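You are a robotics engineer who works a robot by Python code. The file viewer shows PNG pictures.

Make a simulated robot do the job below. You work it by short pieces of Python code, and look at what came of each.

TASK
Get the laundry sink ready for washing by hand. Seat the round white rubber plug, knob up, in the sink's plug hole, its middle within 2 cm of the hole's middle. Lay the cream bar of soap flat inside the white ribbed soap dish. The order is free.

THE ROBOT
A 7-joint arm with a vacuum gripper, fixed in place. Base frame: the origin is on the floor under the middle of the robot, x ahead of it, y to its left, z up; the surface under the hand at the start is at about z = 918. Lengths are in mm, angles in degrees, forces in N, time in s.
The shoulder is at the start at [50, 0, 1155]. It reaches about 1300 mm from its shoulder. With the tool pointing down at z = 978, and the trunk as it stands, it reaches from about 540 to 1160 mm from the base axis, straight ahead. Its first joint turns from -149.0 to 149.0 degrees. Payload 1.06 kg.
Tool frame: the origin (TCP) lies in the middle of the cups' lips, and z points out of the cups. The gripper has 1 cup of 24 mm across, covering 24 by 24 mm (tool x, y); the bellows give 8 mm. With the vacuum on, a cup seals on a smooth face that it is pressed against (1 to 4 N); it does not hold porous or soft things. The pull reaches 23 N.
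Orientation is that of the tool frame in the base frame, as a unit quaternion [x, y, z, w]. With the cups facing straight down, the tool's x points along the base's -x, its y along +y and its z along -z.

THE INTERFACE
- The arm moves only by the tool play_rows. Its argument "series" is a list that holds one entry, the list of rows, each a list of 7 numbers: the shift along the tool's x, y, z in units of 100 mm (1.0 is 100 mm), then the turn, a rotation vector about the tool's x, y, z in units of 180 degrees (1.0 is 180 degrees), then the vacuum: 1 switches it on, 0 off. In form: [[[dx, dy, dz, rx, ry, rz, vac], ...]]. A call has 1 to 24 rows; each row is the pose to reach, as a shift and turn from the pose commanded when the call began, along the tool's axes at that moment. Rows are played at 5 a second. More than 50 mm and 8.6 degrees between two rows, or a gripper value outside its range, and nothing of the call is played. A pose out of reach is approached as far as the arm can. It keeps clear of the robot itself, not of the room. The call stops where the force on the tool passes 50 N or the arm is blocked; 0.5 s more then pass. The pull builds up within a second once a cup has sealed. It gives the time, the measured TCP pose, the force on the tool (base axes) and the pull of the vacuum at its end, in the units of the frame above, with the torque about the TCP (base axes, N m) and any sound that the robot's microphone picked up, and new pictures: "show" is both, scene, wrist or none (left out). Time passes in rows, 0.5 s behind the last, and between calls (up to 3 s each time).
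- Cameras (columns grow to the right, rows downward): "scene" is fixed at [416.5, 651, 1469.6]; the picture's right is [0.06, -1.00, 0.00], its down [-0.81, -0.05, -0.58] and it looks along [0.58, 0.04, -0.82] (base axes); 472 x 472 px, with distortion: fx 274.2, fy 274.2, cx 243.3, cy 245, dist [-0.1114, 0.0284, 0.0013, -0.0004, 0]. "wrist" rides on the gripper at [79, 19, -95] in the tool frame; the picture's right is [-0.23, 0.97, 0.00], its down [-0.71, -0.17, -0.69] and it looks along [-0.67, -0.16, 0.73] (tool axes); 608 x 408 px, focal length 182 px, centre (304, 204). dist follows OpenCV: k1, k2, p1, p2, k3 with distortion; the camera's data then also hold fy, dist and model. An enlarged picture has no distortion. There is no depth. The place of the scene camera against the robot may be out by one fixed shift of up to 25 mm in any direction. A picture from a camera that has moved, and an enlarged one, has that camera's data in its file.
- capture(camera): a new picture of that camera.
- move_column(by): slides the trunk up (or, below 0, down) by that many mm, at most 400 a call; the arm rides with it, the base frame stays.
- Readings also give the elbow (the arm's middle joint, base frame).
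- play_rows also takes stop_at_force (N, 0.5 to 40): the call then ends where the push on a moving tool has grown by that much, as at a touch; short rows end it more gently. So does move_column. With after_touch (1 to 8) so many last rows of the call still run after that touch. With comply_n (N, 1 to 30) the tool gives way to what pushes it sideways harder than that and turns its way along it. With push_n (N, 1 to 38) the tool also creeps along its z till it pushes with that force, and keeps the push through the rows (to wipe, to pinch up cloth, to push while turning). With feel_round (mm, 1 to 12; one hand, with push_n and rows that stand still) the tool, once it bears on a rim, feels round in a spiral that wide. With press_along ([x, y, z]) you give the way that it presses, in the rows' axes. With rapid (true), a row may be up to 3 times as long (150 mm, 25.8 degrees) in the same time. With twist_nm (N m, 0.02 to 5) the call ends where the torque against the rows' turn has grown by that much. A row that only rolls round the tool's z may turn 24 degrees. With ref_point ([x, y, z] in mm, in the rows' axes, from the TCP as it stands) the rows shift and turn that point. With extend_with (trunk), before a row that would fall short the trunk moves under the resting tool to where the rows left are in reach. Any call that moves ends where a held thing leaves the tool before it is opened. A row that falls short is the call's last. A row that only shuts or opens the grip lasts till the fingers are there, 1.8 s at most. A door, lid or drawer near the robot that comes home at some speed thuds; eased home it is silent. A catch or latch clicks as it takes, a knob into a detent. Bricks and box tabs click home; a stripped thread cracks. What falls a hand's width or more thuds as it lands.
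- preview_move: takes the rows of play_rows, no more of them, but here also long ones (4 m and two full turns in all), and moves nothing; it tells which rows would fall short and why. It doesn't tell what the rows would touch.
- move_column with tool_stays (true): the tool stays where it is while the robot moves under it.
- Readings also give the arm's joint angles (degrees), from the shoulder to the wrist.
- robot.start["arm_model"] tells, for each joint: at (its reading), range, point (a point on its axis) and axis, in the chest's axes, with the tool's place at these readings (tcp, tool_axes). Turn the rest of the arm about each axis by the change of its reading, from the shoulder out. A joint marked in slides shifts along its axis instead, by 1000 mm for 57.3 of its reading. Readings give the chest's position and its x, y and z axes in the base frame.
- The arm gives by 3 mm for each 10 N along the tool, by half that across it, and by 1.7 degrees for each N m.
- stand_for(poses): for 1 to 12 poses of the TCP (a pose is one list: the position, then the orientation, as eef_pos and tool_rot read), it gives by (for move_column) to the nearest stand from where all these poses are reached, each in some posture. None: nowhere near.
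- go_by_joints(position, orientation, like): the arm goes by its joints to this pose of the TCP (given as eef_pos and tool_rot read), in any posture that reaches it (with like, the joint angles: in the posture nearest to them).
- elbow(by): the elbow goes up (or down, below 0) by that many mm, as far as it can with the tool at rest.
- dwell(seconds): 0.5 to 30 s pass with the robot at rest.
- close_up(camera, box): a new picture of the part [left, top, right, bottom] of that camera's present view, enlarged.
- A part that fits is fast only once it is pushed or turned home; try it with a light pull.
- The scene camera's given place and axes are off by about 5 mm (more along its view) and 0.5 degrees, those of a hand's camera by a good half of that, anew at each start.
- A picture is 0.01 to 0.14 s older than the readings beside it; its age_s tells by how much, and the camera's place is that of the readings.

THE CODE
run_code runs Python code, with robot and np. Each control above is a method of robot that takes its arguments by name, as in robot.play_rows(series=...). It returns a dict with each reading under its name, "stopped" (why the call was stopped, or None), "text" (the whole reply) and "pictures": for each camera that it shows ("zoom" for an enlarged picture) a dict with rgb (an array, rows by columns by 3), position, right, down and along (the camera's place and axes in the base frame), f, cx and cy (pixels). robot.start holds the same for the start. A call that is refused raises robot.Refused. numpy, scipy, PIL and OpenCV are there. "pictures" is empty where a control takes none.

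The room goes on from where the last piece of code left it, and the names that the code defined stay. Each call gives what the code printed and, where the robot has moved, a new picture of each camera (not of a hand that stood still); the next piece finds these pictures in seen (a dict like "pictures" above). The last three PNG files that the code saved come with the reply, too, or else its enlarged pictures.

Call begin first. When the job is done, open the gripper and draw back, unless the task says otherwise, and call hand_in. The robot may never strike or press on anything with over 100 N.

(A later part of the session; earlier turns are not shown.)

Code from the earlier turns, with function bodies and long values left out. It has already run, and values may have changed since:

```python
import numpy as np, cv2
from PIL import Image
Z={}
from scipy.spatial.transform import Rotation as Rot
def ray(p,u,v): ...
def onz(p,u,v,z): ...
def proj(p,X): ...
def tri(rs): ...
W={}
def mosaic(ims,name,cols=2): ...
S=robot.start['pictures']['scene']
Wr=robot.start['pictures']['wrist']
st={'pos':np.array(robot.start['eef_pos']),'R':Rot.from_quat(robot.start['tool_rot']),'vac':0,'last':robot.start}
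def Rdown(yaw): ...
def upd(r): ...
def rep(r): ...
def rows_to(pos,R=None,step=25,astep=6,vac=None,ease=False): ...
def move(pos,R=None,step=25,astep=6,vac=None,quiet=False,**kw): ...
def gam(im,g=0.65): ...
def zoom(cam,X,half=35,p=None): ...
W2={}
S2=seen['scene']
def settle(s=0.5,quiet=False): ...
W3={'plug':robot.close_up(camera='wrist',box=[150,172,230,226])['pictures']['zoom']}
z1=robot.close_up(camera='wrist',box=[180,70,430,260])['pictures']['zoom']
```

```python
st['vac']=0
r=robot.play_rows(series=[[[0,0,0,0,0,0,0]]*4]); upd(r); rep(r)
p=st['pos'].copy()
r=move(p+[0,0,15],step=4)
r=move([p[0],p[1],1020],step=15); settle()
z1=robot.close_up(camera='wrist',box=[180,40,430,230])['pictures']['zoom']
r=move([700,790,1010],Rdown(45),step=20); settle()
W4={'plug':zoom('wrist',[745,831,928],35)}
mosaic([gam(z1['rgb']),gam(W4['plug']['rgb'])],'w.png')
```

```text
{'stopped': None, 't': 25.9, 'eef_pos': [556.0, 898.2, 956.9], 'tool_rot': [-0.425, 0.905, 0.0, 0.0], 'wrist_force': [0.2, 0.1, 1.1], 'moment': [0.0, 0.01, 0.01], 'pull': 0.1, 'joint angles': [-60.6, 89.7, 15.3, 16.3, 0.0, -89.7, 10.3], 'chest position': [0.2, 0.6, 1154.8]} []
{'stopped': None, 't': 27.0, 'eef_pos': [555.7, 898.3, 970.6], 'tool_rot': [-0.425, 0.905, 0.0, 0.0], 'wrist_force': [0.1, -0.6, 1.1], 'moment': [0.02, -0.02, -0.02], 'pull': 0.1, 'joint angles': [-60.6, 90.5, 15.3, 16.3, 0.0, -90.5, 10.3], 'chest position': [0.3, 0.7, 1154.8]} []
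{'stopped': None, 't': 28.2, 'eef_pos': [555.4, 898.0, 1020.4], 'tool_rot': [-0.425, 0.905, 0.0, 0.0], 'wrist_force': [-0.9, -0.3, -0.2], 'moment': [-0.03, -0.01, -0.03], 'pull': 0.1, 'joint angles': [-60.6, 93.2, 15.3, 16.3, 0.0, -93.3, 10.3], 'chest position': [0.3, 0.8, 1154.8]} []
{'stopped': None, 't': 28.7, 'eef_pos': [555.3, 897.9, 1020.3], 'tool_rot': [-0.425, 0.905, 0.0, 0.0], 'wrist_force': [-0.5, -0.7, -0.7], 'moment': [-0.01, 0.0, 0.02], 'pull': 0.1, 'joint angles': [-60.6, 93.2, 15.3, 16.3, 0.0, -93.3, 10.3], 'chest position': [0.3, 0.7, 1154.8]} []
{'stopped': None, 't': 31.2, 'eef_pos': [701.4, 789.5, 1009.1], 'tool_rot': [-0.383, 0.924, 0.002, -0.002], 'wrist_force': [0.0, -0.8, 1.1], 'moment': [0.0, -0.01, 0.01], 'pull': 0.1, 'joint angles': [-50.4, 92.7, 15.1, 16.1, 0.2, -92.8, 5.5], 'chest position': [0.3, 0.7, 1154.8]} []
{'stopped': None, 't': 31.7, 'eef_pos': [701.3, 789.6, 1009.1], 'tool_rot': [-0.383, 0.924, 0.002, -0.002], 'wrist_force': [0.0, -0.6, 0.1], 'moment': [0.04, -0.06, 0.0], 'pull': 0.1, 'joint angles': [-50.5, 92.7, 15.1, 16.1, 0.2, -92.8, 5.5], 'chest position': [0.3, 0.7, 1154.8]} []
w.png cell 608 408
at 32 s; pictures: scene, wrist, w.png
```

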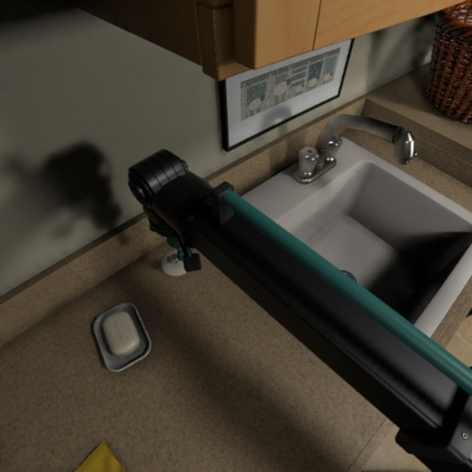

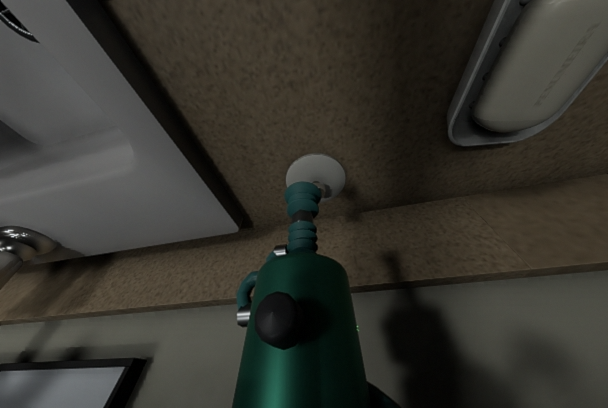

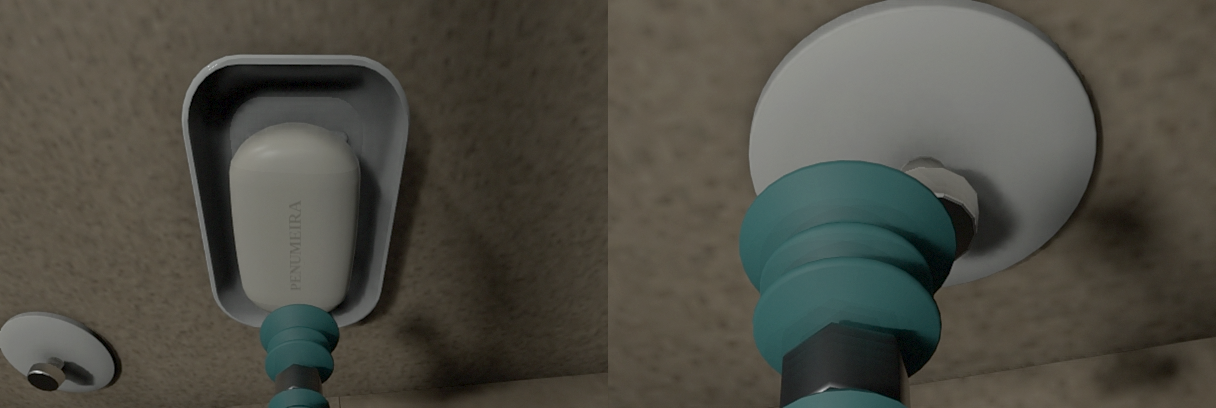

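```python
r=move([735,820,1010],Rdown(45),step=20,quiet=True); settle()
W5=zoom('wrist',[745,831,925],42)
r=move([765,780,975],Rdown(45),step=20,quiet=True); settle()
W6=zoom('wrist',[745,831,925],50)
r=move([690,840,975],Rdown(45),step=20,quiet=True); settle()
W7=zoom('wrist',[745,831,925],50)
mosaic([gam(W5['rgb']),gam(W6['rgb']),gam(W7['rgb']),gam(W3['plug']['rgb'])],'w.png')
```

```text
{'stopped': None, 't': 33.3, 'eef_pos': [734.7, 819.5, 1011.1], 'tool_rot': [-0.383, 0.924, -0.001, 0.002], 'wrist_force': [0.4, 0.8, -0.5], 'moment': [0.03, -0.02, -0.02], 'pull': 0.0, 'joint angles': [-50.1, 92.6, 16.4, 17.3, -0.2, -92.4, 5.1], 'chest position': [0.3, 0.7, 1154.8]} []
{'stopped': None, 't': 34.9, 'eef_pos': [765.4, 780.7, 976.0], 'tool_rot': [-0.383, 0.924, -0.001, 0.002], 'wrist_force': [0.4, 0.1, -0.6], 'moment': [0.01, 0.0, -0.01], 'pull': 0.1, 'joint angles': [-47.5, 90.7, 16.1, 17.0, -0.2, -90.4, 2.5], 'chest position': [0.2, 0.7, 1154.8]} []
{'stopped': None, 't': 36.8, 'eef_pos': [689.6, 841.7, 974.0], 'tool_rot': [-0.382, 0.924, 0.001, -0.001], 'wrist_force': [-1.0, -0.2, 0.4], 'moment': [0.03, -0.01, 0.01], 'pull': 0.0, 'joint angles': [-52.7, 90.6, 16.1, 17.0, 0.2, -90.7, 7.7], 'chest position': [0.3, 0.7, 1154.8]} []
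w.png cell 608 408
at 37 s; pictures: scene, wrist, w.png
```

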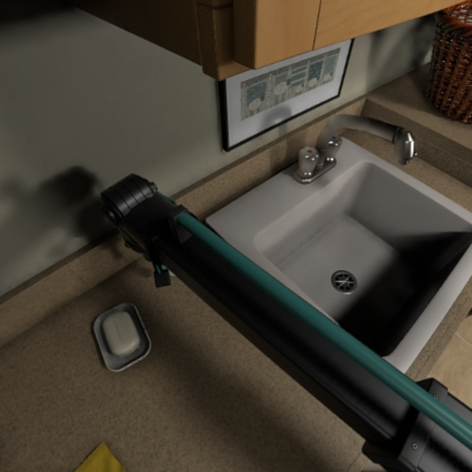

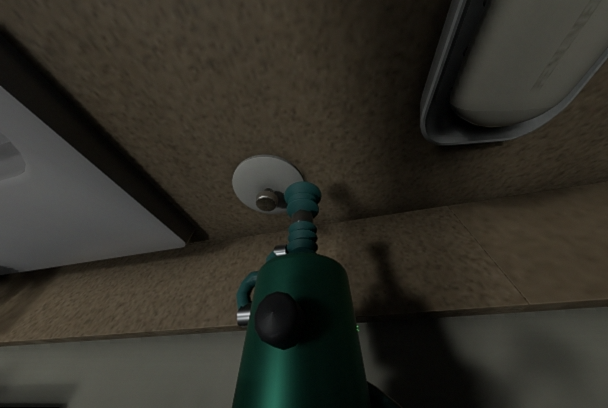

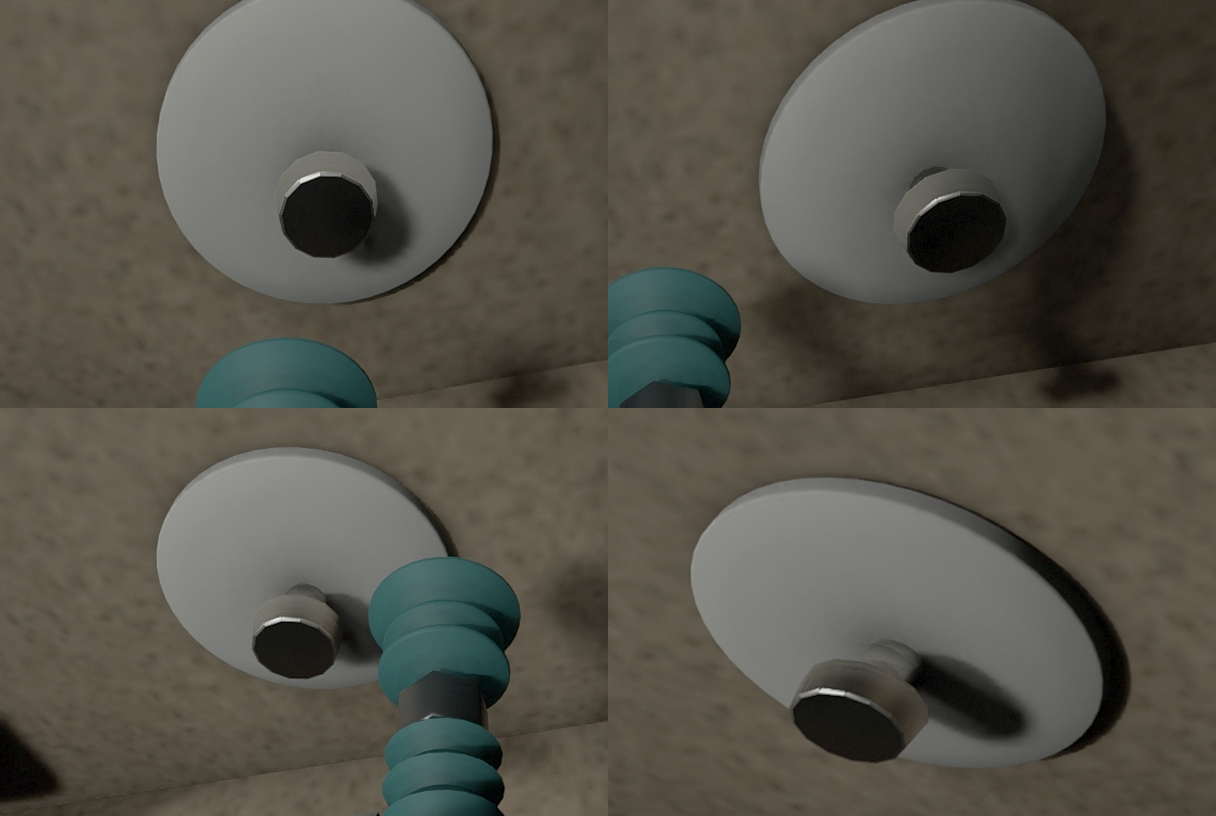

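```python
from scipy.optimize import least_squares
ks=[ray(W5,327,216),ray(W6,348,233),ray(W7,294,242),ray(W3['plug'],239,319),ray(W['plug'],337,266),ray(Z['plug'],213,186)]
print(tri(ks[:3])); print(tri(ks[:4])); print(tri(ks[:5])); print(tri(ks))
K=tri(ks[:4])[0]
print('knob dia',np.linalg.norm(onz(W5,277,200,K[2]-4)-onz(W5,378,200,K[2]-4)), 'flat',np.linalg.norm(onz(W5,281,216,K[2])-onz(W5,373,216,K[2])))
rim=[(W5,[(157,148),(493,138),(320,303),(200,253),(440,255),(190,48),(460,42)]),
     (W6,[(153,190),(282,303),(497,100),(420,249),(360,8),(215,75),(180,265)]),
     (W7,[(157,150),(300,49),(400,85),(210,70),(310,279),(195,230)]),
     (W3['plug'],[(84,168),(220,84),(350,116),(495,280),(400,359),(140,263)])]
def res(q):
    return [np.linalg.norm(onz(p,u,v,q[2])[:2]-q[:2])-q[3] for p,l in rim for u,v in l]
s=least_squares(res,[745,831,922,36]); print(s.x,np.array(s.fun))
for p,l in rim:
    s2=least_squares(lambda q:[np.linalg.norm(onz(p,u,v,s.x[2])[:2]-q[:2])-q[2] for u,v in l],[745,831,36]); print(s2.x)
print('stem base',tri([ray(W7,306,193),ray(W3['plug'],283,256),ray(W['plug'],303,226)]))
```

```text
(array([736.4, 828.1, 947.2]), [np.float64(1.5752858680927952), np.float64(1.0443326952173428), np.float64(0.7689992674458126)])
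(array([736.6, 828.1, 946.1]), [np.float64(1.5356722777638978), np.float64(1.3238358653938052), np.float64(1.0780572235745272), np.float64(1.6830746499402491)])
(array([736.9, 827.9, 946.1]), [np.float64(1.880585115656657), np.float64(1.1163675235599944), np.float64(0.7469619572945615), np.float64(1.7913203791483194), np.float64(1.2538015548389227)])
(array([738.2, 828.2, 946.1]), [np.float64(2.7782477636914074), np.float64(0.7005765866479312), np.float64(0.5488087588117119), np.float64(2.6038970901361407), np.float64(0.48563129071023803), np.float64(4.849496991814935)])
knob dia 20.32042707186786 flat 18.303900811066683
[737.1 828.8 922.8  36. ] [-0.9  1.8 -0.7 -1.3  0.4  0.3  2.1  0.4  1.3 -0.4 -0.7 -2.5 -2.7  1.7
  1.6 -0.5 -1.  -0.1  0.6  1.8  0.9  1.5  1.2 -1.4 -2.2 -1.4]
[735.4 829.3  36.4]
[738.9 829.6  35.5]
[738.3 827.9  36.1]
[735.5 827.6  35.6]
stem base (array([735.9, 827.6, 930.5]), [np.float64(0.20475879761906432), np.float64(1.5333069371347803), np.float64(1.3518841190156288)])
at 37 s; pictures: none, as the robot has not moved
```

```python
r=move([680,800,1030],Rdown(45),step=20,quiet=True)
r=move([640,520,1080],Rdown(35),step=25,quiet=True); settle()
A1=robot.capture(camera='wrist')['pictures']['wrist']
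r=move([680,300,1080],Rdown(-5),step=25,quiet=True); settle()
A2=robot.capture(camera='wrist')['pictures']['wrist']
def big(p,f=2): return cv2.resize(gam(p['rgb']),None,fx=f,fy=f,interpolation=cv2.INTER_CUBIC)
Image.fromarray(big(A1)).save('a1.png');Image.fromarray(big(A2)).save('a2.png')
SA2=robot.capture(camera='scene')['pictures']['scene']
```

```text
{'stopped': None, 't': 41.4, 'eef_pos': [641.3, 521.6, 1082.5], 'tool_rot': [-0.301, 0.954, -0.001, -0.001], 'wrist_force': [-0.5, 0.6, -0.5], 'moment': [-0.02, -0.01, -0.01], 'pull': 0.0, 'joint angles': [-41.4, 98.7, 8.7, 9.5, -0.1, -98.8, 6.4], 'chest position': [0.3, 0.7, 1154.8]} []
{'stopped': None, 't': 44.1, 'eef_pos': [680.8, 298.2, 1078.9], 'tool_rot': [0.045, 0.999, 0.0, 0.001], 'wrist_force': [0.2, -1.0, 0.2], 'moment': [0.01, 0.02, -0.03], 'pull': 0.1, 'joint angles': [-25.3, 99.5, 6.1, 6.9, -0.1, -99.4, 30.3], 'chest position': [0.3, 0.6, 1154.8]} []
at 44 s; pictures: scene, wrist, a1.png, a2.png
```

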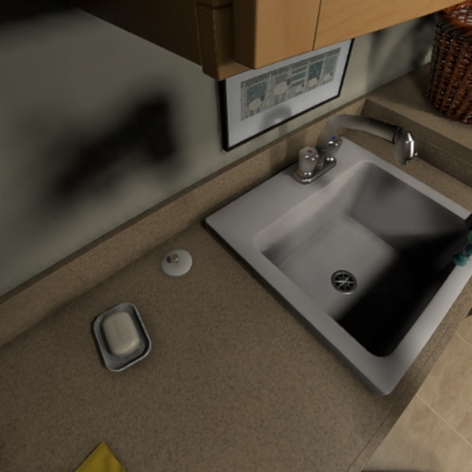

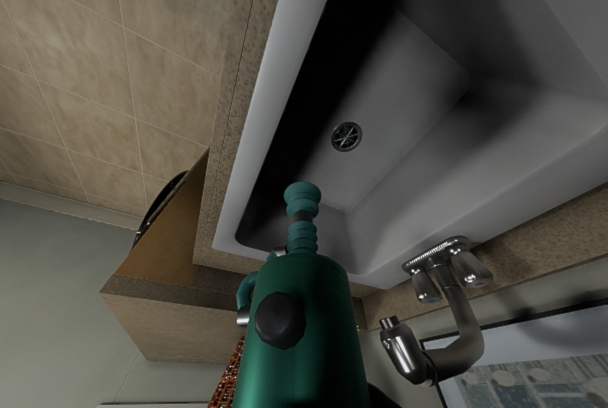

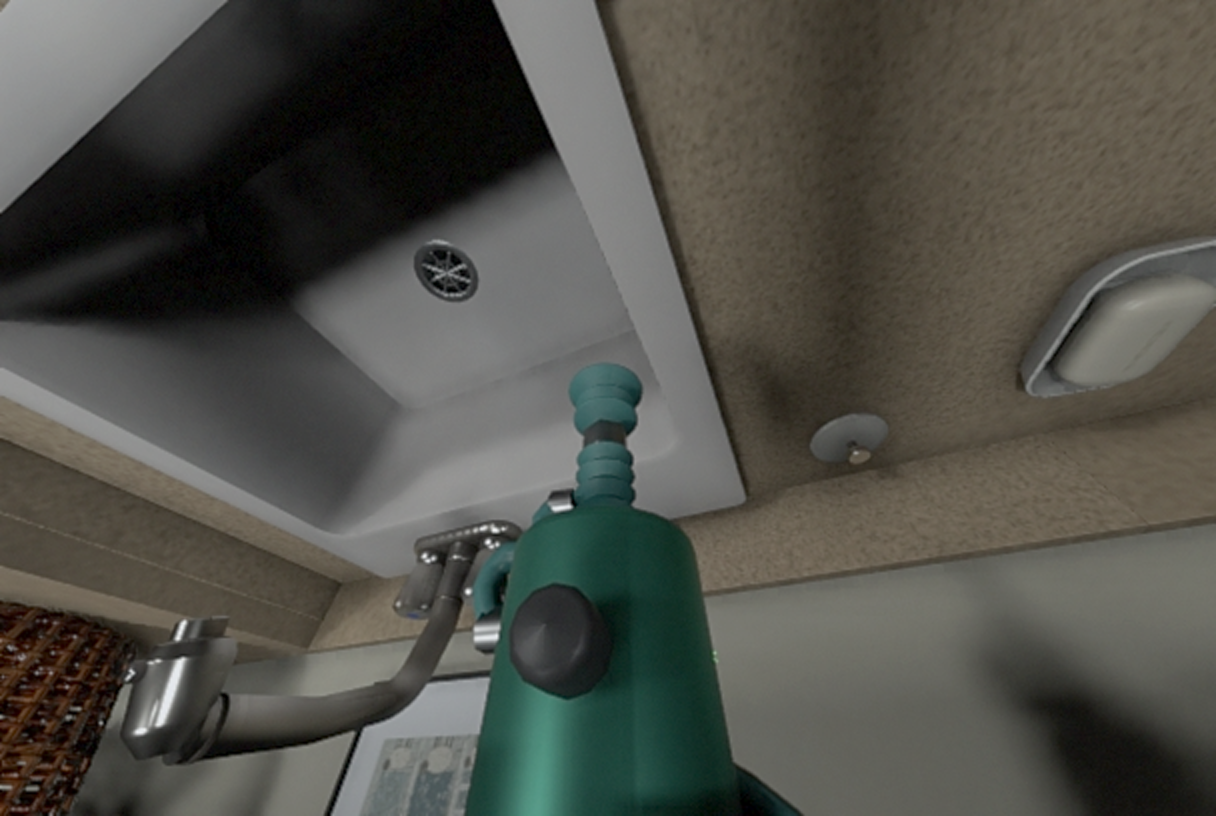

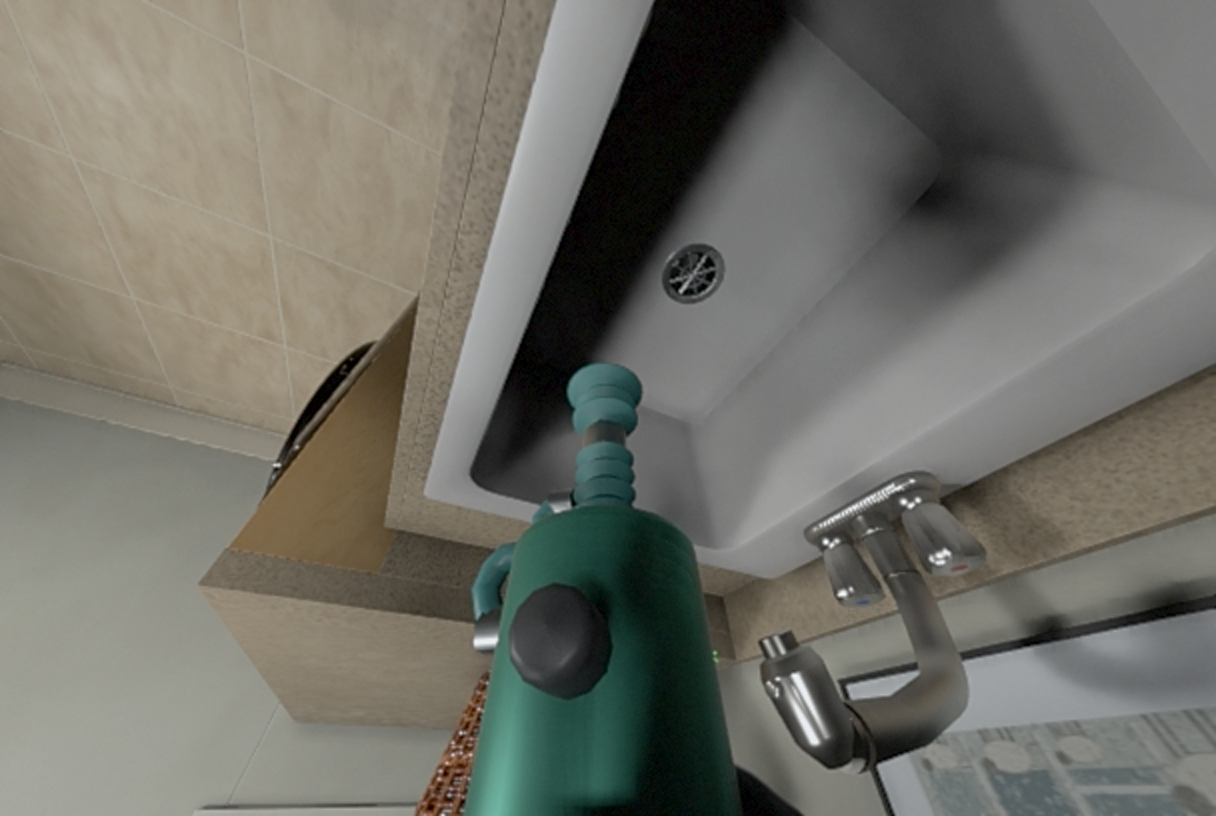

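```python
D2=zoom('wrist',[858,340,662],25,A2)
Image.fromarray(gam(D2['rgb'])).save('w.png')
def ab(X): return np.array([(X[0]+X[1])/2**.5,(X[0]-X[1])/2**.5,X[2]])
def T(n,rs):
    X,e=tri(rs); print(n,X,'ab',ab(X),np.array(e)); return X
r1=lambda u,v: ray(A1,u/2,v/2); r2=lambda u,v: ray(A2,u/2,v/2); rs_=lambda u,v: ray(S,u/2,v/2); r0=lambda u,v: ray(Wr,u/2,v/2)
T('drain',[r1(447,271),r2(693,273),ray(Z['drain'],245,227),ray(W['drain'],220,173),ray(W2['drain'],295,212)])
T('drain',[r1(447,271),r2(693,273)])
T('spout out',[r1(203,620),r2(776,636)])
T('spout top',[r1(150,750),r2(835,762)])
T('sink BR',[r1(385,577),r2(772,578),rs_(685,273)])
T('sink BL',[r1(747,499),r0(877,481),rs_(411,441)])
T('sink FR',[r2(425,496),r0(366,550)])
T('sink FL',[r0(468,262),ray(SA2,388,390)])
for z in (930,935):
  print(z)
  for uv in [(655,0),(600,140),(540,290),(480,450)]: print('inner front',ab(onz(A2,uv[0]/2,uv[1]/2,z)))
  for uv in [(555,0),(490,240),(440,430)]: print('outer front',ab(onz(A2,uv[0]/2,uv[1]/2,z)))
  for uv in [(228,0),(0,212)]: print('inner front',ab(onz(A1,uv[0]/2,uv[1]/2,z)))
  for uv in [(492,0),(560,155),(635,330)]: print('inner left',ab(onz(A1,uv[0]/2,uv[1]/2,z)))
```

```text
drain [825.6 363.3 708.1] ab [840.6 326.9 708.1] [3.6 3.8 7.5 8.6 5.4]
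drain [823.9 366.8 708.4] ab [842.  323.2 708.4] [0.5 0.5]
spout out [ 906.5  343.1 1099.5] ab [ 883.5  398.4 1099.5] [0.2 0.2]
spout top [ 920.   355.5 1160.3] ab [ 902.   399.1 1160.3] [0. 0.]
sink BR [1243.3  377.1  945.5] ab [1145.8  612.5  945.5] [ 4.9  7.2 12. ]
sink BL [850.5 774.4 944.7] ab [1149.    53.9  944.7] [5.2 0.6 4.9]
sink FR [881.2   4.1 934. ] ab [626.  620.2 934. ] [0.9 0.9]
sink FL [491.2 389.6 915.3] ab [622.8  71.8 915.3] [6.2 6.2]
930
inner front [665.5 168.2 930. ]
inner front [665.3 224.7 930. ]
inner front [664.3 320.5 930. ]
inner front [665.9 513.3 930. ]
outer front [625.6 188.  930. ]
outer front [624.6 302.6 930. ]
outer front [624.2 500.4 930. ]
inner front [658.2 201.9 930. ]
inner front [657.1 424.9 930. ]
inner left [706.2  91.6 930. ]
inner left [770.1  91.3 930. ]
inner left [892.8  92.2 930. ]
935
inner front [665.3 168.8 935. ]
inner front [665.1 224.1 935. ]
inner front [664.1 317.9 935. ]
inner front [665.7 506.8 935. ]
outer front [626.2 188.2 935. ]
outer front [625.3 300.4 935. ]
outer front [624.9 494.1 935. ]
inner front [660.  198.9 935. ]
inner front [659.  417.4 935. ]
inner left [707.   90.8 935. ]
inner left [769.7  90.6 935. ]
inner left [889.9  91.4 935. ]
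at 44 s; pictures: w.png
```

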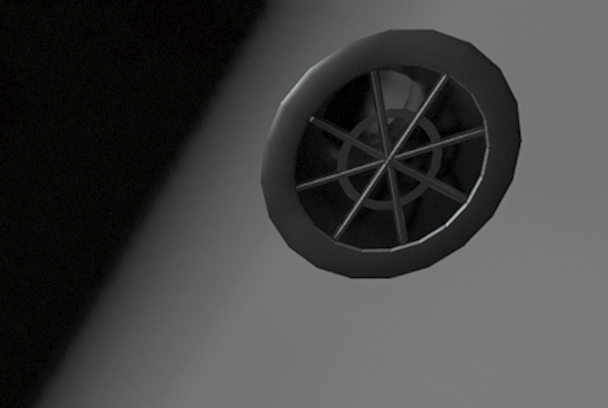

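```python
r=robot.move_column(by=60,tool_stays=True); upd(r); rep(r)
def xy(a,b,z): return np.array([(a+b)/2**.5,(a-b)/2**.5,z])
r=move(xy(760,230,1040),Rdown(-65),step=20,quiet=True); settle()
A3=robot.capture(camera='wrist')['pictures']['wrist']; D3=zoom('wrist',[824,366,708],25,A3)
r=move(xy(800,250,940),Rdown(-65),step=15,quiet=True); settle()
A4=robot.capture(camera='wrist')['pictures']['wrist']; D4=zoom('wrist',[824,366,708],30,A4)
SZ4=robot.close_up(camera='scene',box=[272,150,472,350])['pictures']['zoom']; pose4=(st['pos'].copy(),st['R'],st['last'])
mosaic([gam(D3['rgb']),gam(D4['rgb'])],'w.png')
Image.fromarray(big(SZ4)).save('s.png')
```

```text
{'stopped': None, 't': 45.7, 'eef_pos': [680.3, 298.4, 1078.8], 'tool_rot': [0.045, 0.999, 0.0, 0.001], 'wrist_force': [0.1, 1.2, 1.0], 'moment': [-0.03, -0.06, -0.01], 'pull': 0.0, 'joint angles': [-25.3, 94.7, 5.9, 6.7, -0.1, -94.6, 30.3], 'chest position': [-0.1, -0.1, 1212.2]} []
{'stopped': None, 't': 48.7, 'eef_pos': [699.2, 374.6, 1038.6], 'tool_rot': [0.537, 0.844, -0.001, -0.001], 'wrist_force': [-0.1, -0.9, -0.1], 'moment': [0.0, 0.01, 0.01], 'pull': 0.0, 'joint angles': [-29.9, 91.4, 7.4, 8.1, 0.0, -91.5, 94.8], 'chest position': [-0.1, -0.2, 1212.2]} []
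{'stopped': None, 't': 51.2, 'eef_pos': [742.1, 389.1, 940.5], 'tool_rot': [0.536, 0.844, 0.002, 0.003], 'wrist_force': [-0.7, 0.3, -0.1], 'moment': [-0.03, 0.0, -0.02], 'pull': 0.0, 'joint angles': [-29.2, 84.2, 8.7, 9.4, -0.2, -84.0, 94.1], 'chest position': [-0.1, -0.2, 1212.2]} []
w.png cell 608 408
at 51 s; pictures: scene, wrist, w.png, s.png
```

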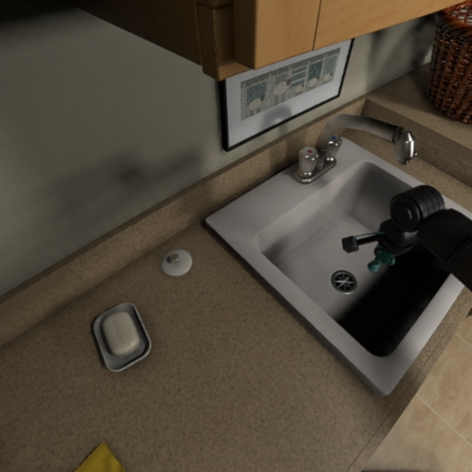

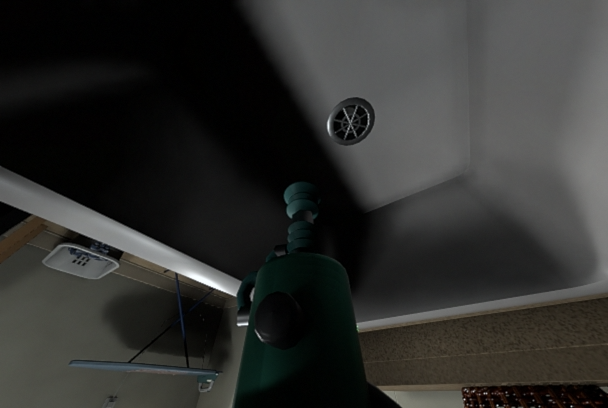

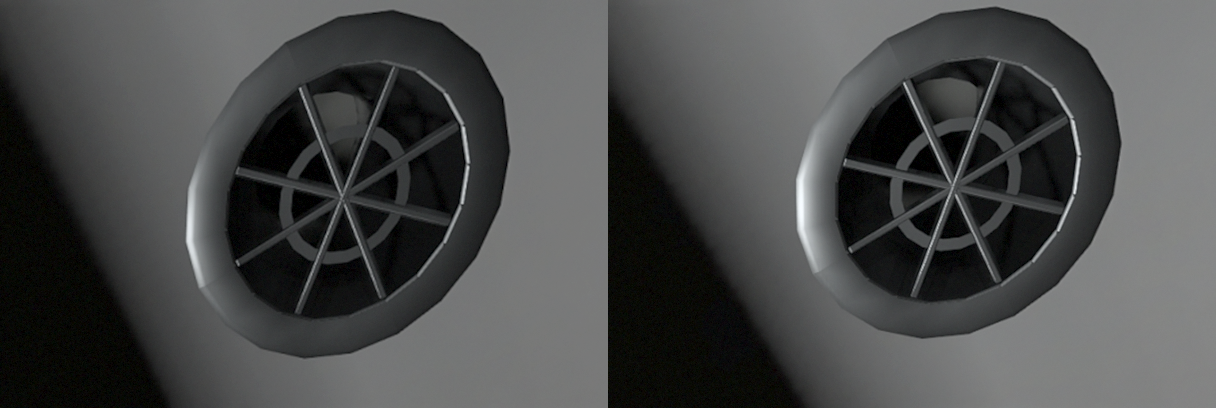

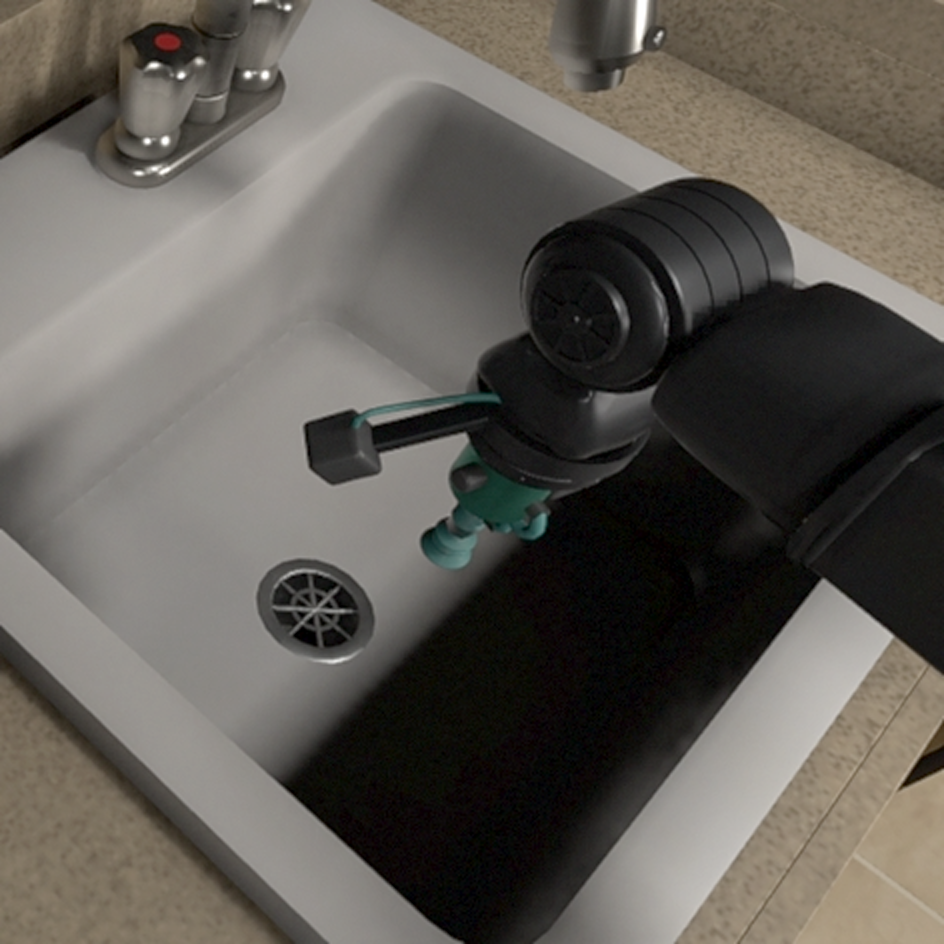

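```python
dr=[r1(447,271),ray(D2,388,159),ray(D3,343,199),ray(D4,346,188)]
DR=T('drain',dr)
print('drain dia',[np.linalg.norm(onz(D4,*uv,DR[2])-DR) for uv in [(388,7),(513,143),(315,338),(188,222),(394,62),(471,155),(306,297),(236,162)]])
def axis_dist(rr,sh,wr):
    o,d=rr; u=(wr-sh)/np.linalg.norm(wr-sh); n=np.cross(d,u); n/=np.linalg.norm(n)
    dist=(o-sh)@n
    A=np.c_[d,-u]; t,s=np.linalg.lstsq(A,sh-o,rcond=None)[0]
    lat=np.cross([0,0,1],u); lat/=np.linalg.norm(lat); up=np.cross(u,lat)
    sg=np.sign(dist)
    return 'dist %.1f from wrist %.0f normal lat %.2f up %.2f'%(abs(dist),np.linalg.norm(wr-sh)-s,sg*n@lat,sg*n@up)
sh=np.array([50,0,1212.2]); wr=pose4[0]+[0,0,193]
print(proj(SZ4,pose4[0])*2,proj(SZ4,wr)*2)
for uv in [(815,575),(940,672),(790,555),(720,465),(860,291),(940,335),(690,178),(610,388)]: print(uv,axis_dist(ray(SZ4,uv[0]/2,uv[1]/2),sh,wr))
# long view of the beam: swing over the counter edge, still in free air
r=move(xy(790,230,1010),step=15,quiet=True)
r=move(xy(960,60,1010),step=20,quiet=True); settle()
SZ5=robot.close_up(camera='scene',box=[232,160,472,400])['pictures']['zoom']; pose5=(st['pos'].copy(),st['R'],st['last'])
Image.fromarray(cv2.resize(gam(SZ5['rgb'],0.45),None,fx=2,fy=2,interpolation=cv2.INTER_CUBIC)).save('s.png')
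```

```text
drain [836.2 365.7 690.4] ab [849.9 332.7 690.4] [4.7 1.9 1.5 2.4]
drain dia [np.float64(44.28644338034656), np.float64(46.27693563126429), np.float64(42.31795277201675), np.float64(40.589751107702625), np.float64(32.922737353040425), np.float64(35.441694451368335), np.float64(30.07283767782387), np.float64(29.230001954058647)]
[[418.5 554.3]] [[607.  301.5]]
(815, 575) dist 29.0 from wrist 116 normal lat 0.68 up -0.73
(940, 672) dist 28.0 from wrist 159 normal lat 0.68 up -0.74
(790, 555) dist 29.1 from wrist 107 normal lat 0.68 up -0.73
(720, 465) dist 20.6 from wrist 71 normal lat 0.67 up -0.75
(860, 291) dist 48.6 from wrist 59 normal lat -0.56 up 0.83
(940, 335) dist 50.2 from wrist 85 normal lat -0.55 up 0.83
(690, 178) dist 50.0 from wrist -10 normal lat -0.56 up 0.83
(610, 388) dist 23.3 from wrist 25 normal lat 0.67 up -0.74
{'stopped': None, 't': 56.1, 'eef_pos': [723.1, 635.5, 1011.2], 'tool_rot': [0.536, 0.844, 0.002, 0.003], 'wrist_force': [0.3, -1.3, -0.2], 'moment': [-0.01, -0.01, 0.02], 'pull': 0.1, 'joint angles': [-43.4, 89.4, 12.4, 13.1, -0.2, -89.2, 108.3], 'chest position': [-0.1, -0.1, 1212.2]} []
at 56 s; pictures: scene, wrist, s.png
```

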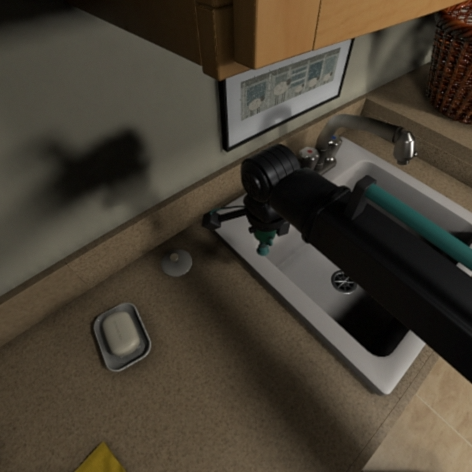

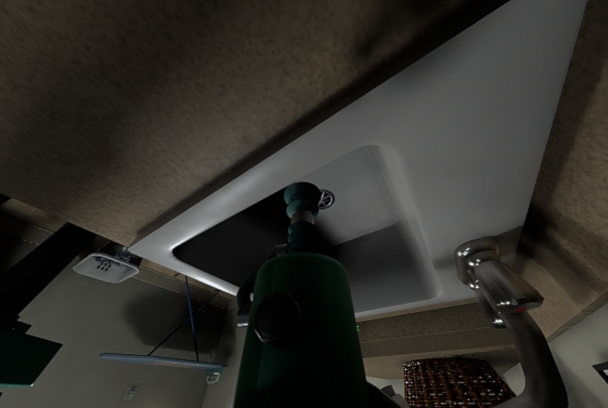

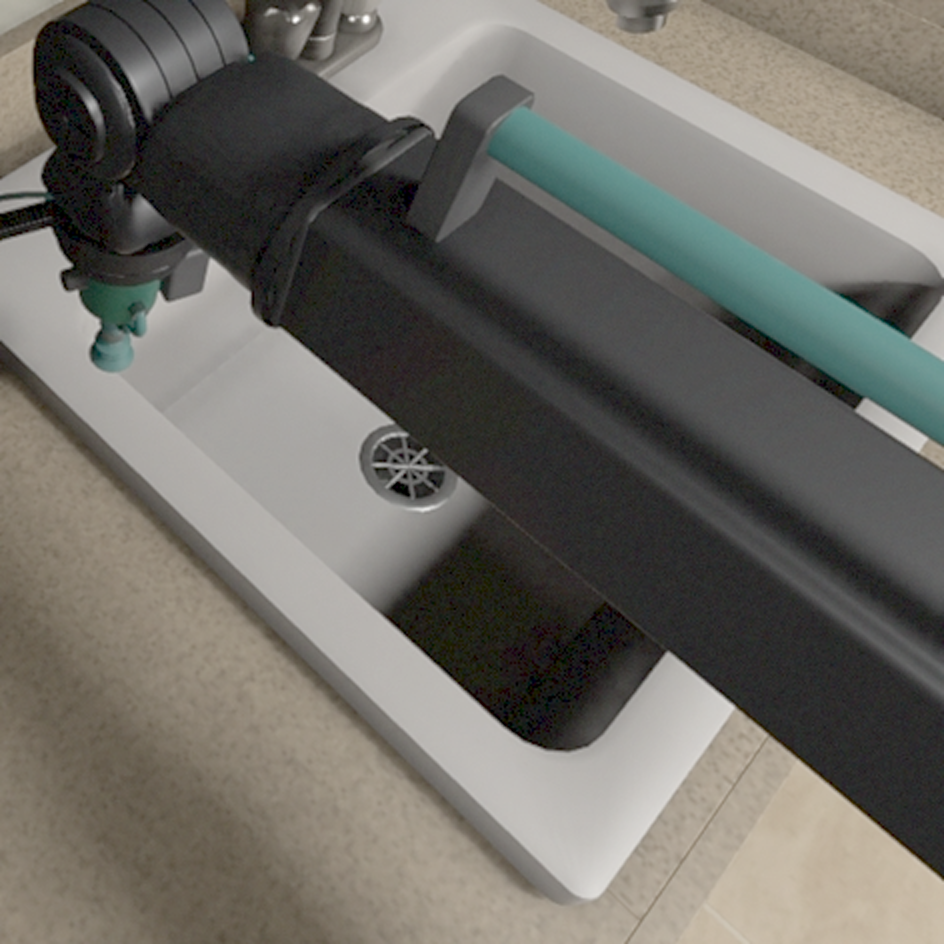

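```python
A5=robot.capture(camera='wrist')['pictures']['wrist']; D5=zoom('wrist',[830,366,700],20,A5)
r=move(xy(800,-60,985),Rdown(15),step=20,quiet=True); settle()
A6=robot.capture(camera='wrist')['pictures']['wrist']; W8=zoom('wrist',[737,828,930],25,A6)
SZ6=zoom('scene',st['pos'],50); pose6=(st['pos'].copy(),st['R'],st['last'])
r=move(xy(720,-70,945),Rdown(20),step=15,quiet=True); settle()
A7=robot.capture(camera='wrist')['pictures']['wrist']; W9=zoom('wrist',[737,828,930],20,A7)
mosaic([gam(D5['rgb']),gam(W8['rgb']),gam(W9['rgb']),gam(SZ6['rgb'])],'w.png')
```

```text
{'stopped': None, 't': 59.8, 'eef_pos': [521.6, 607.9, 986.0], 'tool_rot': [-0.129, 0.992, 0.0, -0.001], 'wrist_force': [-0.2, -0.9, 0.0], 'moment': [-0.03, 0.03, -0.01], 'pull': 0.1, 'joint angles': [-52.1, 87.4, 8.0, 8.6, 0.1, -87.5, 37.4], 'chest position': [-0.1, -0.1, 1212.2]} []
{'stopped': None, 't': 61.9, 'eef_pos': [459.8, 559.0, 945.7], 'tool_rot': [-0.173, 0.985, 0.0, -0.001], 'wrist_force': [0.1, 0.3, -0.5], 'moment': [0.01, 0.0, 0.0], 'pull': 0.1, 'joint angles': [-53.7, 83.7, 5.9, 6.5, 0.0, -83.8, 33.8], 'chest position': [-0.1, -0.1, 1212.2]} []
w.png cell 608 472
at 62 s; pictures: scene, wrist, w.png
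```

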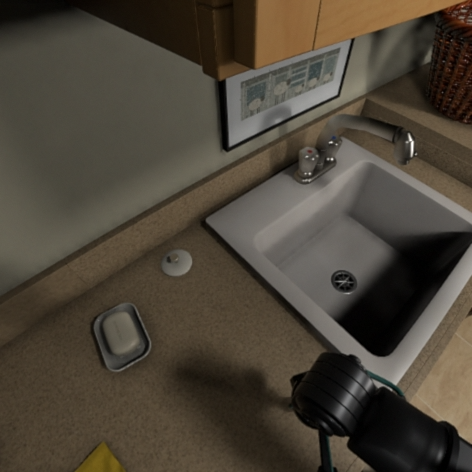

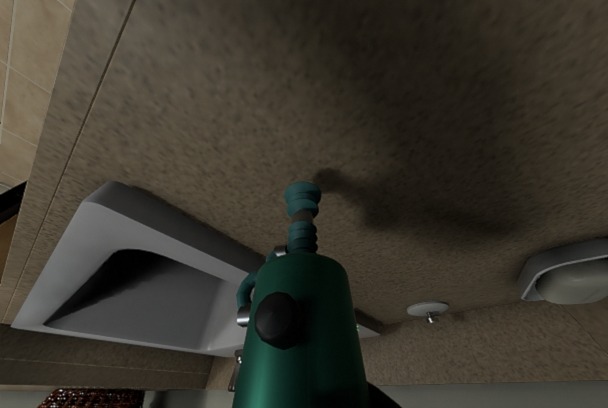

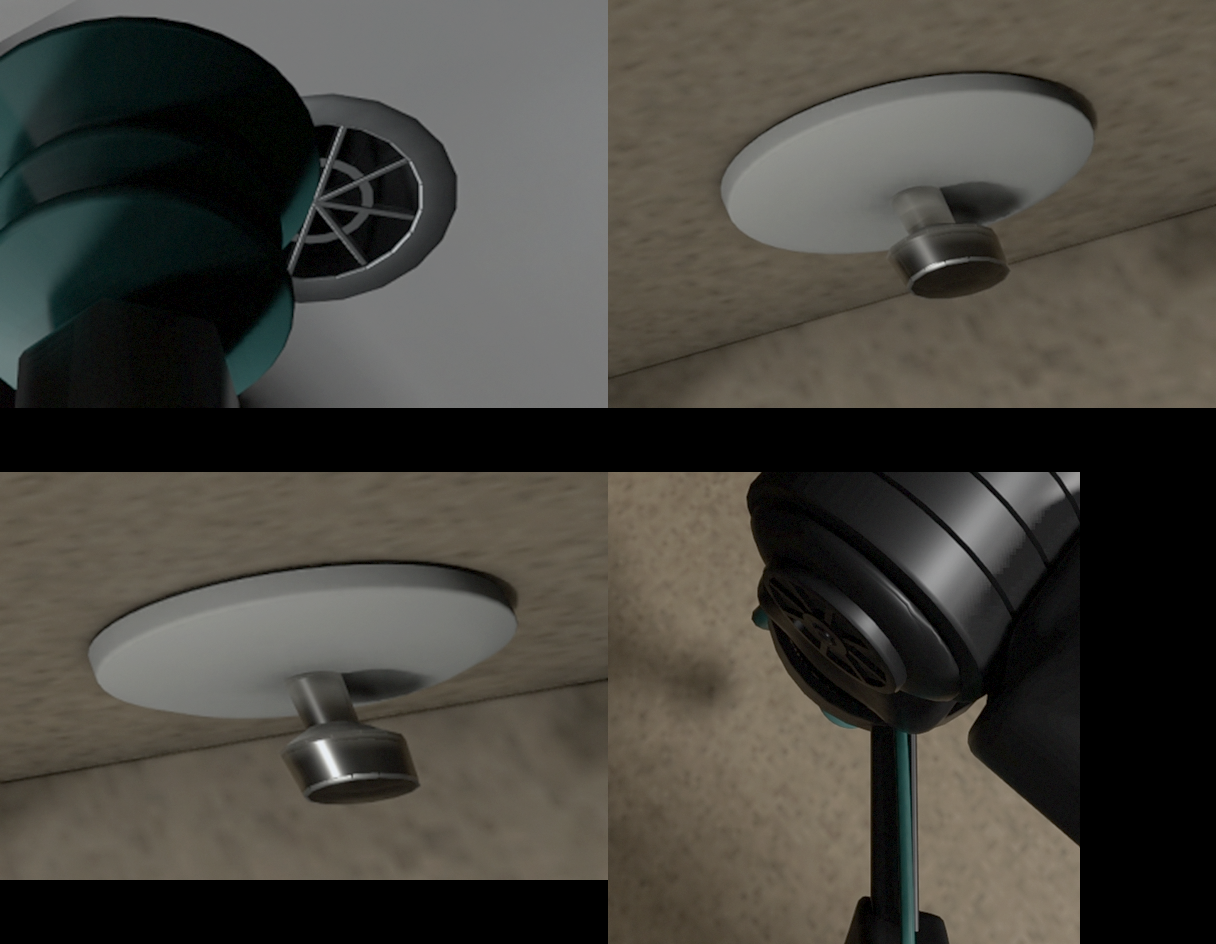

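```python
obs={'drain':[('s',Z['drain'],245,227),('w',W['drain'],220,173),('w',W2['drain'],295,212),('w',A1,223.5,135.5),('w',D2,388,159),('w',D3,343,199),('w',D4,346,188),('w',D5,314,203)],
'knob':[('w',W5,327,216),('w',W6,348,233),('w',W7,294,242),('w',W3['plug'],239,319),('w',W['plug'],337,266),('s',Z['plug'],213,186),('w',W8,351,279),('w',W9,363,318)],
'P':[('s',Z['soap'],192,140),('w',W['soap'],361,295),('w',W2['soap'],305,318)],
'A':[('s',Z['soap'],253,272),('w',W['soap'],309,191),('w',W2['soap'],308,160)],
'spout':[('w',A1,101.5,310),('w',A2,388,318),('s',SZ4,297.5,40)]}
fixed=[(pose4[0],('s',SZ4,223.5,273.5)),(pose5[0],('s',SZ5,55.5,177.5))]
def corr(p,c):
    M=np.c_[p['right'],p['down'],p['along']]; q=dict(p)
    q['position']=np.array(p['position'])+M@c[:3]; M2=M@Rot.from_rotvec(c[3:6],degrees=True).as_matrix()
    q['right'],q['down'],q['along']=M2.T; return q
names=list(obs)
def resid(x):
    cw,cs=x[:6],x[6:12]; out=list(cw[:3]/3)+list(cw[3:]/0.3)+list(cs[:3]/15)+list(cs[3:]/0.5)
    def one(X,ob):
        o,d=ray(corr(ob[1],cw if ob[0]=='w' else cs),ob[2],ob[3]); e=(X-o)-d*((X-o)@d)
        return list(e/(0.6+0.0015*np.linalg.norm(X-o)))
    for i,n in enumerate(names):
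        for ob in obs[n]: out+=one(x[12+3*i:15+3*i],ob)
    for X,ob in fixed: out+=one(X,ob)
    return np.array(out)
x0=np.r_[np.zeros(12),np.concatenate([tri([ray(*o[1:]) for o in obs[n]])[0] for n in names])]
s=least_squares(resid,x0); np.set_printoptions(precision=2)
CW,CS=s.x[:6],s.x[6:12]; print(CW,CS,s.cost)
for i,n in enumerate(names):
    X,e=tri([ray(corr(o[1],CW if o[0]=='w' else CS),o[2],o[3]) for o in obs[n]]); print(n,s.x[12+3*i:15+3*i],np.array(e))
np.set_printoptions(precision=1)
```

```text
[-1.54  1.35  4.06  0.07  0.41 -0.29] [-2.18  1.7  17.6  -0.31 -0.24 -0.14] 38.1394105861821
drain [835.05 365.34 696.19] [ 1.52 10.37  2.98  2.49  2.22  1.13  2.21  0.44]
knob [739.99 830.32 943.59] [0.91 1.25 1.61 1.16 0.66 1.01 0.9  2.08]
P [580.93 703.11 946.9 ] [0.2  0.4  0.19]
A [545.92 682.09 946.62] [0.3  0.26 0.18]
spout [ 914.93  343.77 1095.82] [1.03 0.33 0.75]
at 62 s; pictures: none, as the robot has not moved
```

```python
cw=lambda p: corr(p,CW); cs=lambda p: corr(p,CS)
rim2=[(cw(p),l) for p,l in rim]+[(cw(W9),[(300,118),(300,245),(95,197),(517,150),(400,113),(180,141),(180,242)]),(cw(W8),[(330,87),(240,254),(118,205),(485,135),(200,127)])]
s=least_squares(lambda q:[np.linalg.norm(onz(p,u,v,q[2])[:2]-q[:2])-q[3] for p,l in rim2 for u,v in l],[740,830,922,36],loss='soft_l1'); print(s.x,np.array(s.fun))
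PC=s.x.copy()
# dome height from single views: centre fixed by the rim in that same view
for (p,l),uv in ((rim2[4],(315,200)),(rim2[5],(308,186)),(rim2[3],(283,233)),(rim2[2],(305,177))):
    c=least_squares(lambda q:[np.linalg.norm(onz(p,u,v,PC[2])[:2]-q[:2])-q[2] for u,v in l],[740,830,36]).x
    o,d=ray(p,*uv); h=d[:2]/np.linalg.norm(d[:2]); t=(((c[:2]-o[:2])@h)-4.3)/np.linalg.norm(d[:2]); print(c,'stem base z',(o+t*d)[2]-PC[2])
r1=lambda u,v: ray(cw(A1),u/2,v/2); r2=lambda u,v: ray(cw(A2),u/2,v/2); rs_=lambda u,v: ray(cs(S),u/2,v/2); r0=lambda u,v: ray(cw(Wr),u/2,v/2)
T('sink BR',[r1(385,577),r2(772,578),rs_(685,273)])
T('sink BL',[r1(747,499),r0(877,481),rs_(411,441)])
T('sink FR',[r2(425,496),r0(366,550),ray(cw(A7),11,325)])
for z in (930,940):
  print(z,[ab(onz(cw(A2),uv[0]/2,uv[1]/2,z)) for uv in [(655,0),(540,290)]],[ab(onz(cw(A1),uv[0]/2,uv[1]/2,z)) for uv in [(228,0),(0,212)]],[ab(onz(cw(A7),*uv,z)) for uv in [(112,253),(46,324)]],[ab(onz(cw(A4),*uv,z)) for uv in [(0,166),(230,276)]])
wr=pose5[0]+[0,0,193]
for uv in [(290,332),(600,595),(940,878),(500,180),(850,400),(940,455)]: print(uv,axis_dist(ray(cs(SZ5),uv[0]/2,uv[1]/2),sh,wr))
print(ab([835,365,696]))
```

```text
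[739.3 830.3 922.   36.1] [-0.6  0.8 -0.9 -1.1 -0.3  0.3  1.2  1.2  0.7 -1.7 -2.2 -2.6 -1.9  2.1
  1.2 -1.  -1.6 -0.5  0.2  1.4 -1.5  0.6  1.4  0.4 -1.5 -3.7 -0.3  9.3
 -1.3  1.5 -0.5  0.9  2.5  4.6 -2.5  0.6 -0.4  3. ]
[741.6 833.2  38.5] stem base z 3.9744744433467076
[736.3 828.4  36.3] stem base z 4.37864493333791
[737.  831.1  35.2] stem base z 4.7158194914153455
[740.6 829.3  35.7] stem base z 4.453737308607515
sink BR [1239.4  384.4  941.1] ab [1148.2  604.6  941.1] [2.1 1.3 3.1]
sink BL [846.2 774.5 944.5] ab [1146.    50.7  944.5] [2.7 1.9 1.3]
sink FR [882.5  11.1 934.7] ab [631.8 616.2 934.7] [0.7 1.2 0.6]
930 [array([665.7, 172. , 930. ]), array([665.8, 322.9, 930. ])] [array([663. , 203.7, 930. ]), array([664. , 423.8, 930. ])] [array([668. , 151.2, 930. ]), array([674.8, 584.9, 930. ])] [array([645.3, 132. , 930. ]), array([647.5, 319.6, 930. ])]
940 [array([665.4, 173.2, 940. ]), array([665.4, 317.8, 940. ])] [array([666.6, 197.6, 940. ]), array([667.6, 408.8, 940. ])] [array([667.3, 126. , 940. ]), array([673.4, 519.3, 940. ])] [array([664.4, 137.2, 940. ]), array([666.4, 306.6, 940. ])]
(290, 332) dist 39.2 from wrist 110 normal lat 0.82 up -0.57
(600, 595) dist 40.1 from wrist 228 normal lat 0.83 up -0.56
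(940, 878) dist 39.9 from wrist 320 normal lat 0.83 up -0.56
(500, 180) dist 38.2 from wrist 130 normal lat -0.67 up 0.74
(850, 400) dist 40.2 from wrist 236 normal lat -0.67 up 0.75
(940, 455) dist 40.9 from wrist 257 normal lat -0.66 up 0.75
[848.5 332.3 696. ]
at 62 s; pictures: none, as the robot has not moved
```

```python
r=move(xy(720,-70,1000),step=15,quiet=True)
r=move(xy(650,290,1000),Rdown(-45),step=25,quiet=True); settle(quiet=True)
r=move(xy(650,290,955),Rdown(-45),step=10,quiet=True); settle()
r=move(xy(650,290,925),Rdown(-45),step=1.5,stop_at_force=3); settle(1.0)
zr=robot.close_up(camera='wrist',box=[200,120,410,260])['pictures']['zoom']
r=move(st['pos']+[0,0,40],step=10,quiet=True); settle()
Image.fromarray(gam(zr['rgb'])).save('w.png')
Image.fromarray(cv2.resize(gam(S2['rgb'],0.45)[236:,236:],None,fx=4,fy=4,interpolation=cv2.INTER_CUBIC)).save('s.png')
```

```text
{'stopped': None, 't': 68.9, 'eef_pos': [667.2, 254.6, 955.3], 'tool_rot': [0.382, 0.924, 0.0, 0.0], 'wrist_force': [0.3, 0.2, 0.0], 'moment': [-0.02, 0.01, 0.02], 'pull': 0.0, 'joint angles': [-22.5, 84.4, 5.2, 5.7, 0.0, -84.4, 67.3], 'chest position': [-0.1, -0.2, 1212.2]} []
{'stopped': "stopped in row 14: the force on the tool changed by as much as was asked; the commanded pose now lies on the row's line, as far along as the tool got", 't': 72.1, 'eef_pos': [663.2, 256.2, 939.7], 'tool_rot': [0.382, 0.924, 0.0, 0.0], 'wrist_force': [0.9, 0.0, 2.5], 'moment': [-0.01, 0.01, 0.0], 'pull': 0.1, 'joint angles': [-22.6, 83.0, 5.2, 5.7, 0.1, -83.0, 67.5], 'chest position': [-0.3, -0.3, 1212.2]} []
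{'stopped': None, 't': 73.1, 'eef_pos': [663.2, 256.2, 939.8], 'tool_rot': [0.382, 0.924, 0.0, 0.0], 'wrist_force': [-0.1, -0.7, 2.0], 'moment': [0.0, 0.02, -0.01], 'pull': 0.0, 'joint angles': [-22.6, 83.0, 5.2, 5.7, 0.1, -83.0, 67.5], 'chest position': [-0.3, -0.3, 1212.2]} []
{'stopped': None, 't': 74.8, 'eef_pos': [664.0, 255.1, 979.1], 'tool_rot': [0.382, 0.924, 0.0, 0.0], 'wrist_force': [0.0, 0.0, -0.5], 'moment': [-0.01, -0.02, -0.01], 'pull': 0.1, 'joint angles': [-22.5, 86.4, 5.1, 5.6, 0.0, -86.4, 67.4], 'chest position': [-0.1, -0.2, 1212.2]} []
at 75 s; pictures: scene, wrist, w.png, s.png
```

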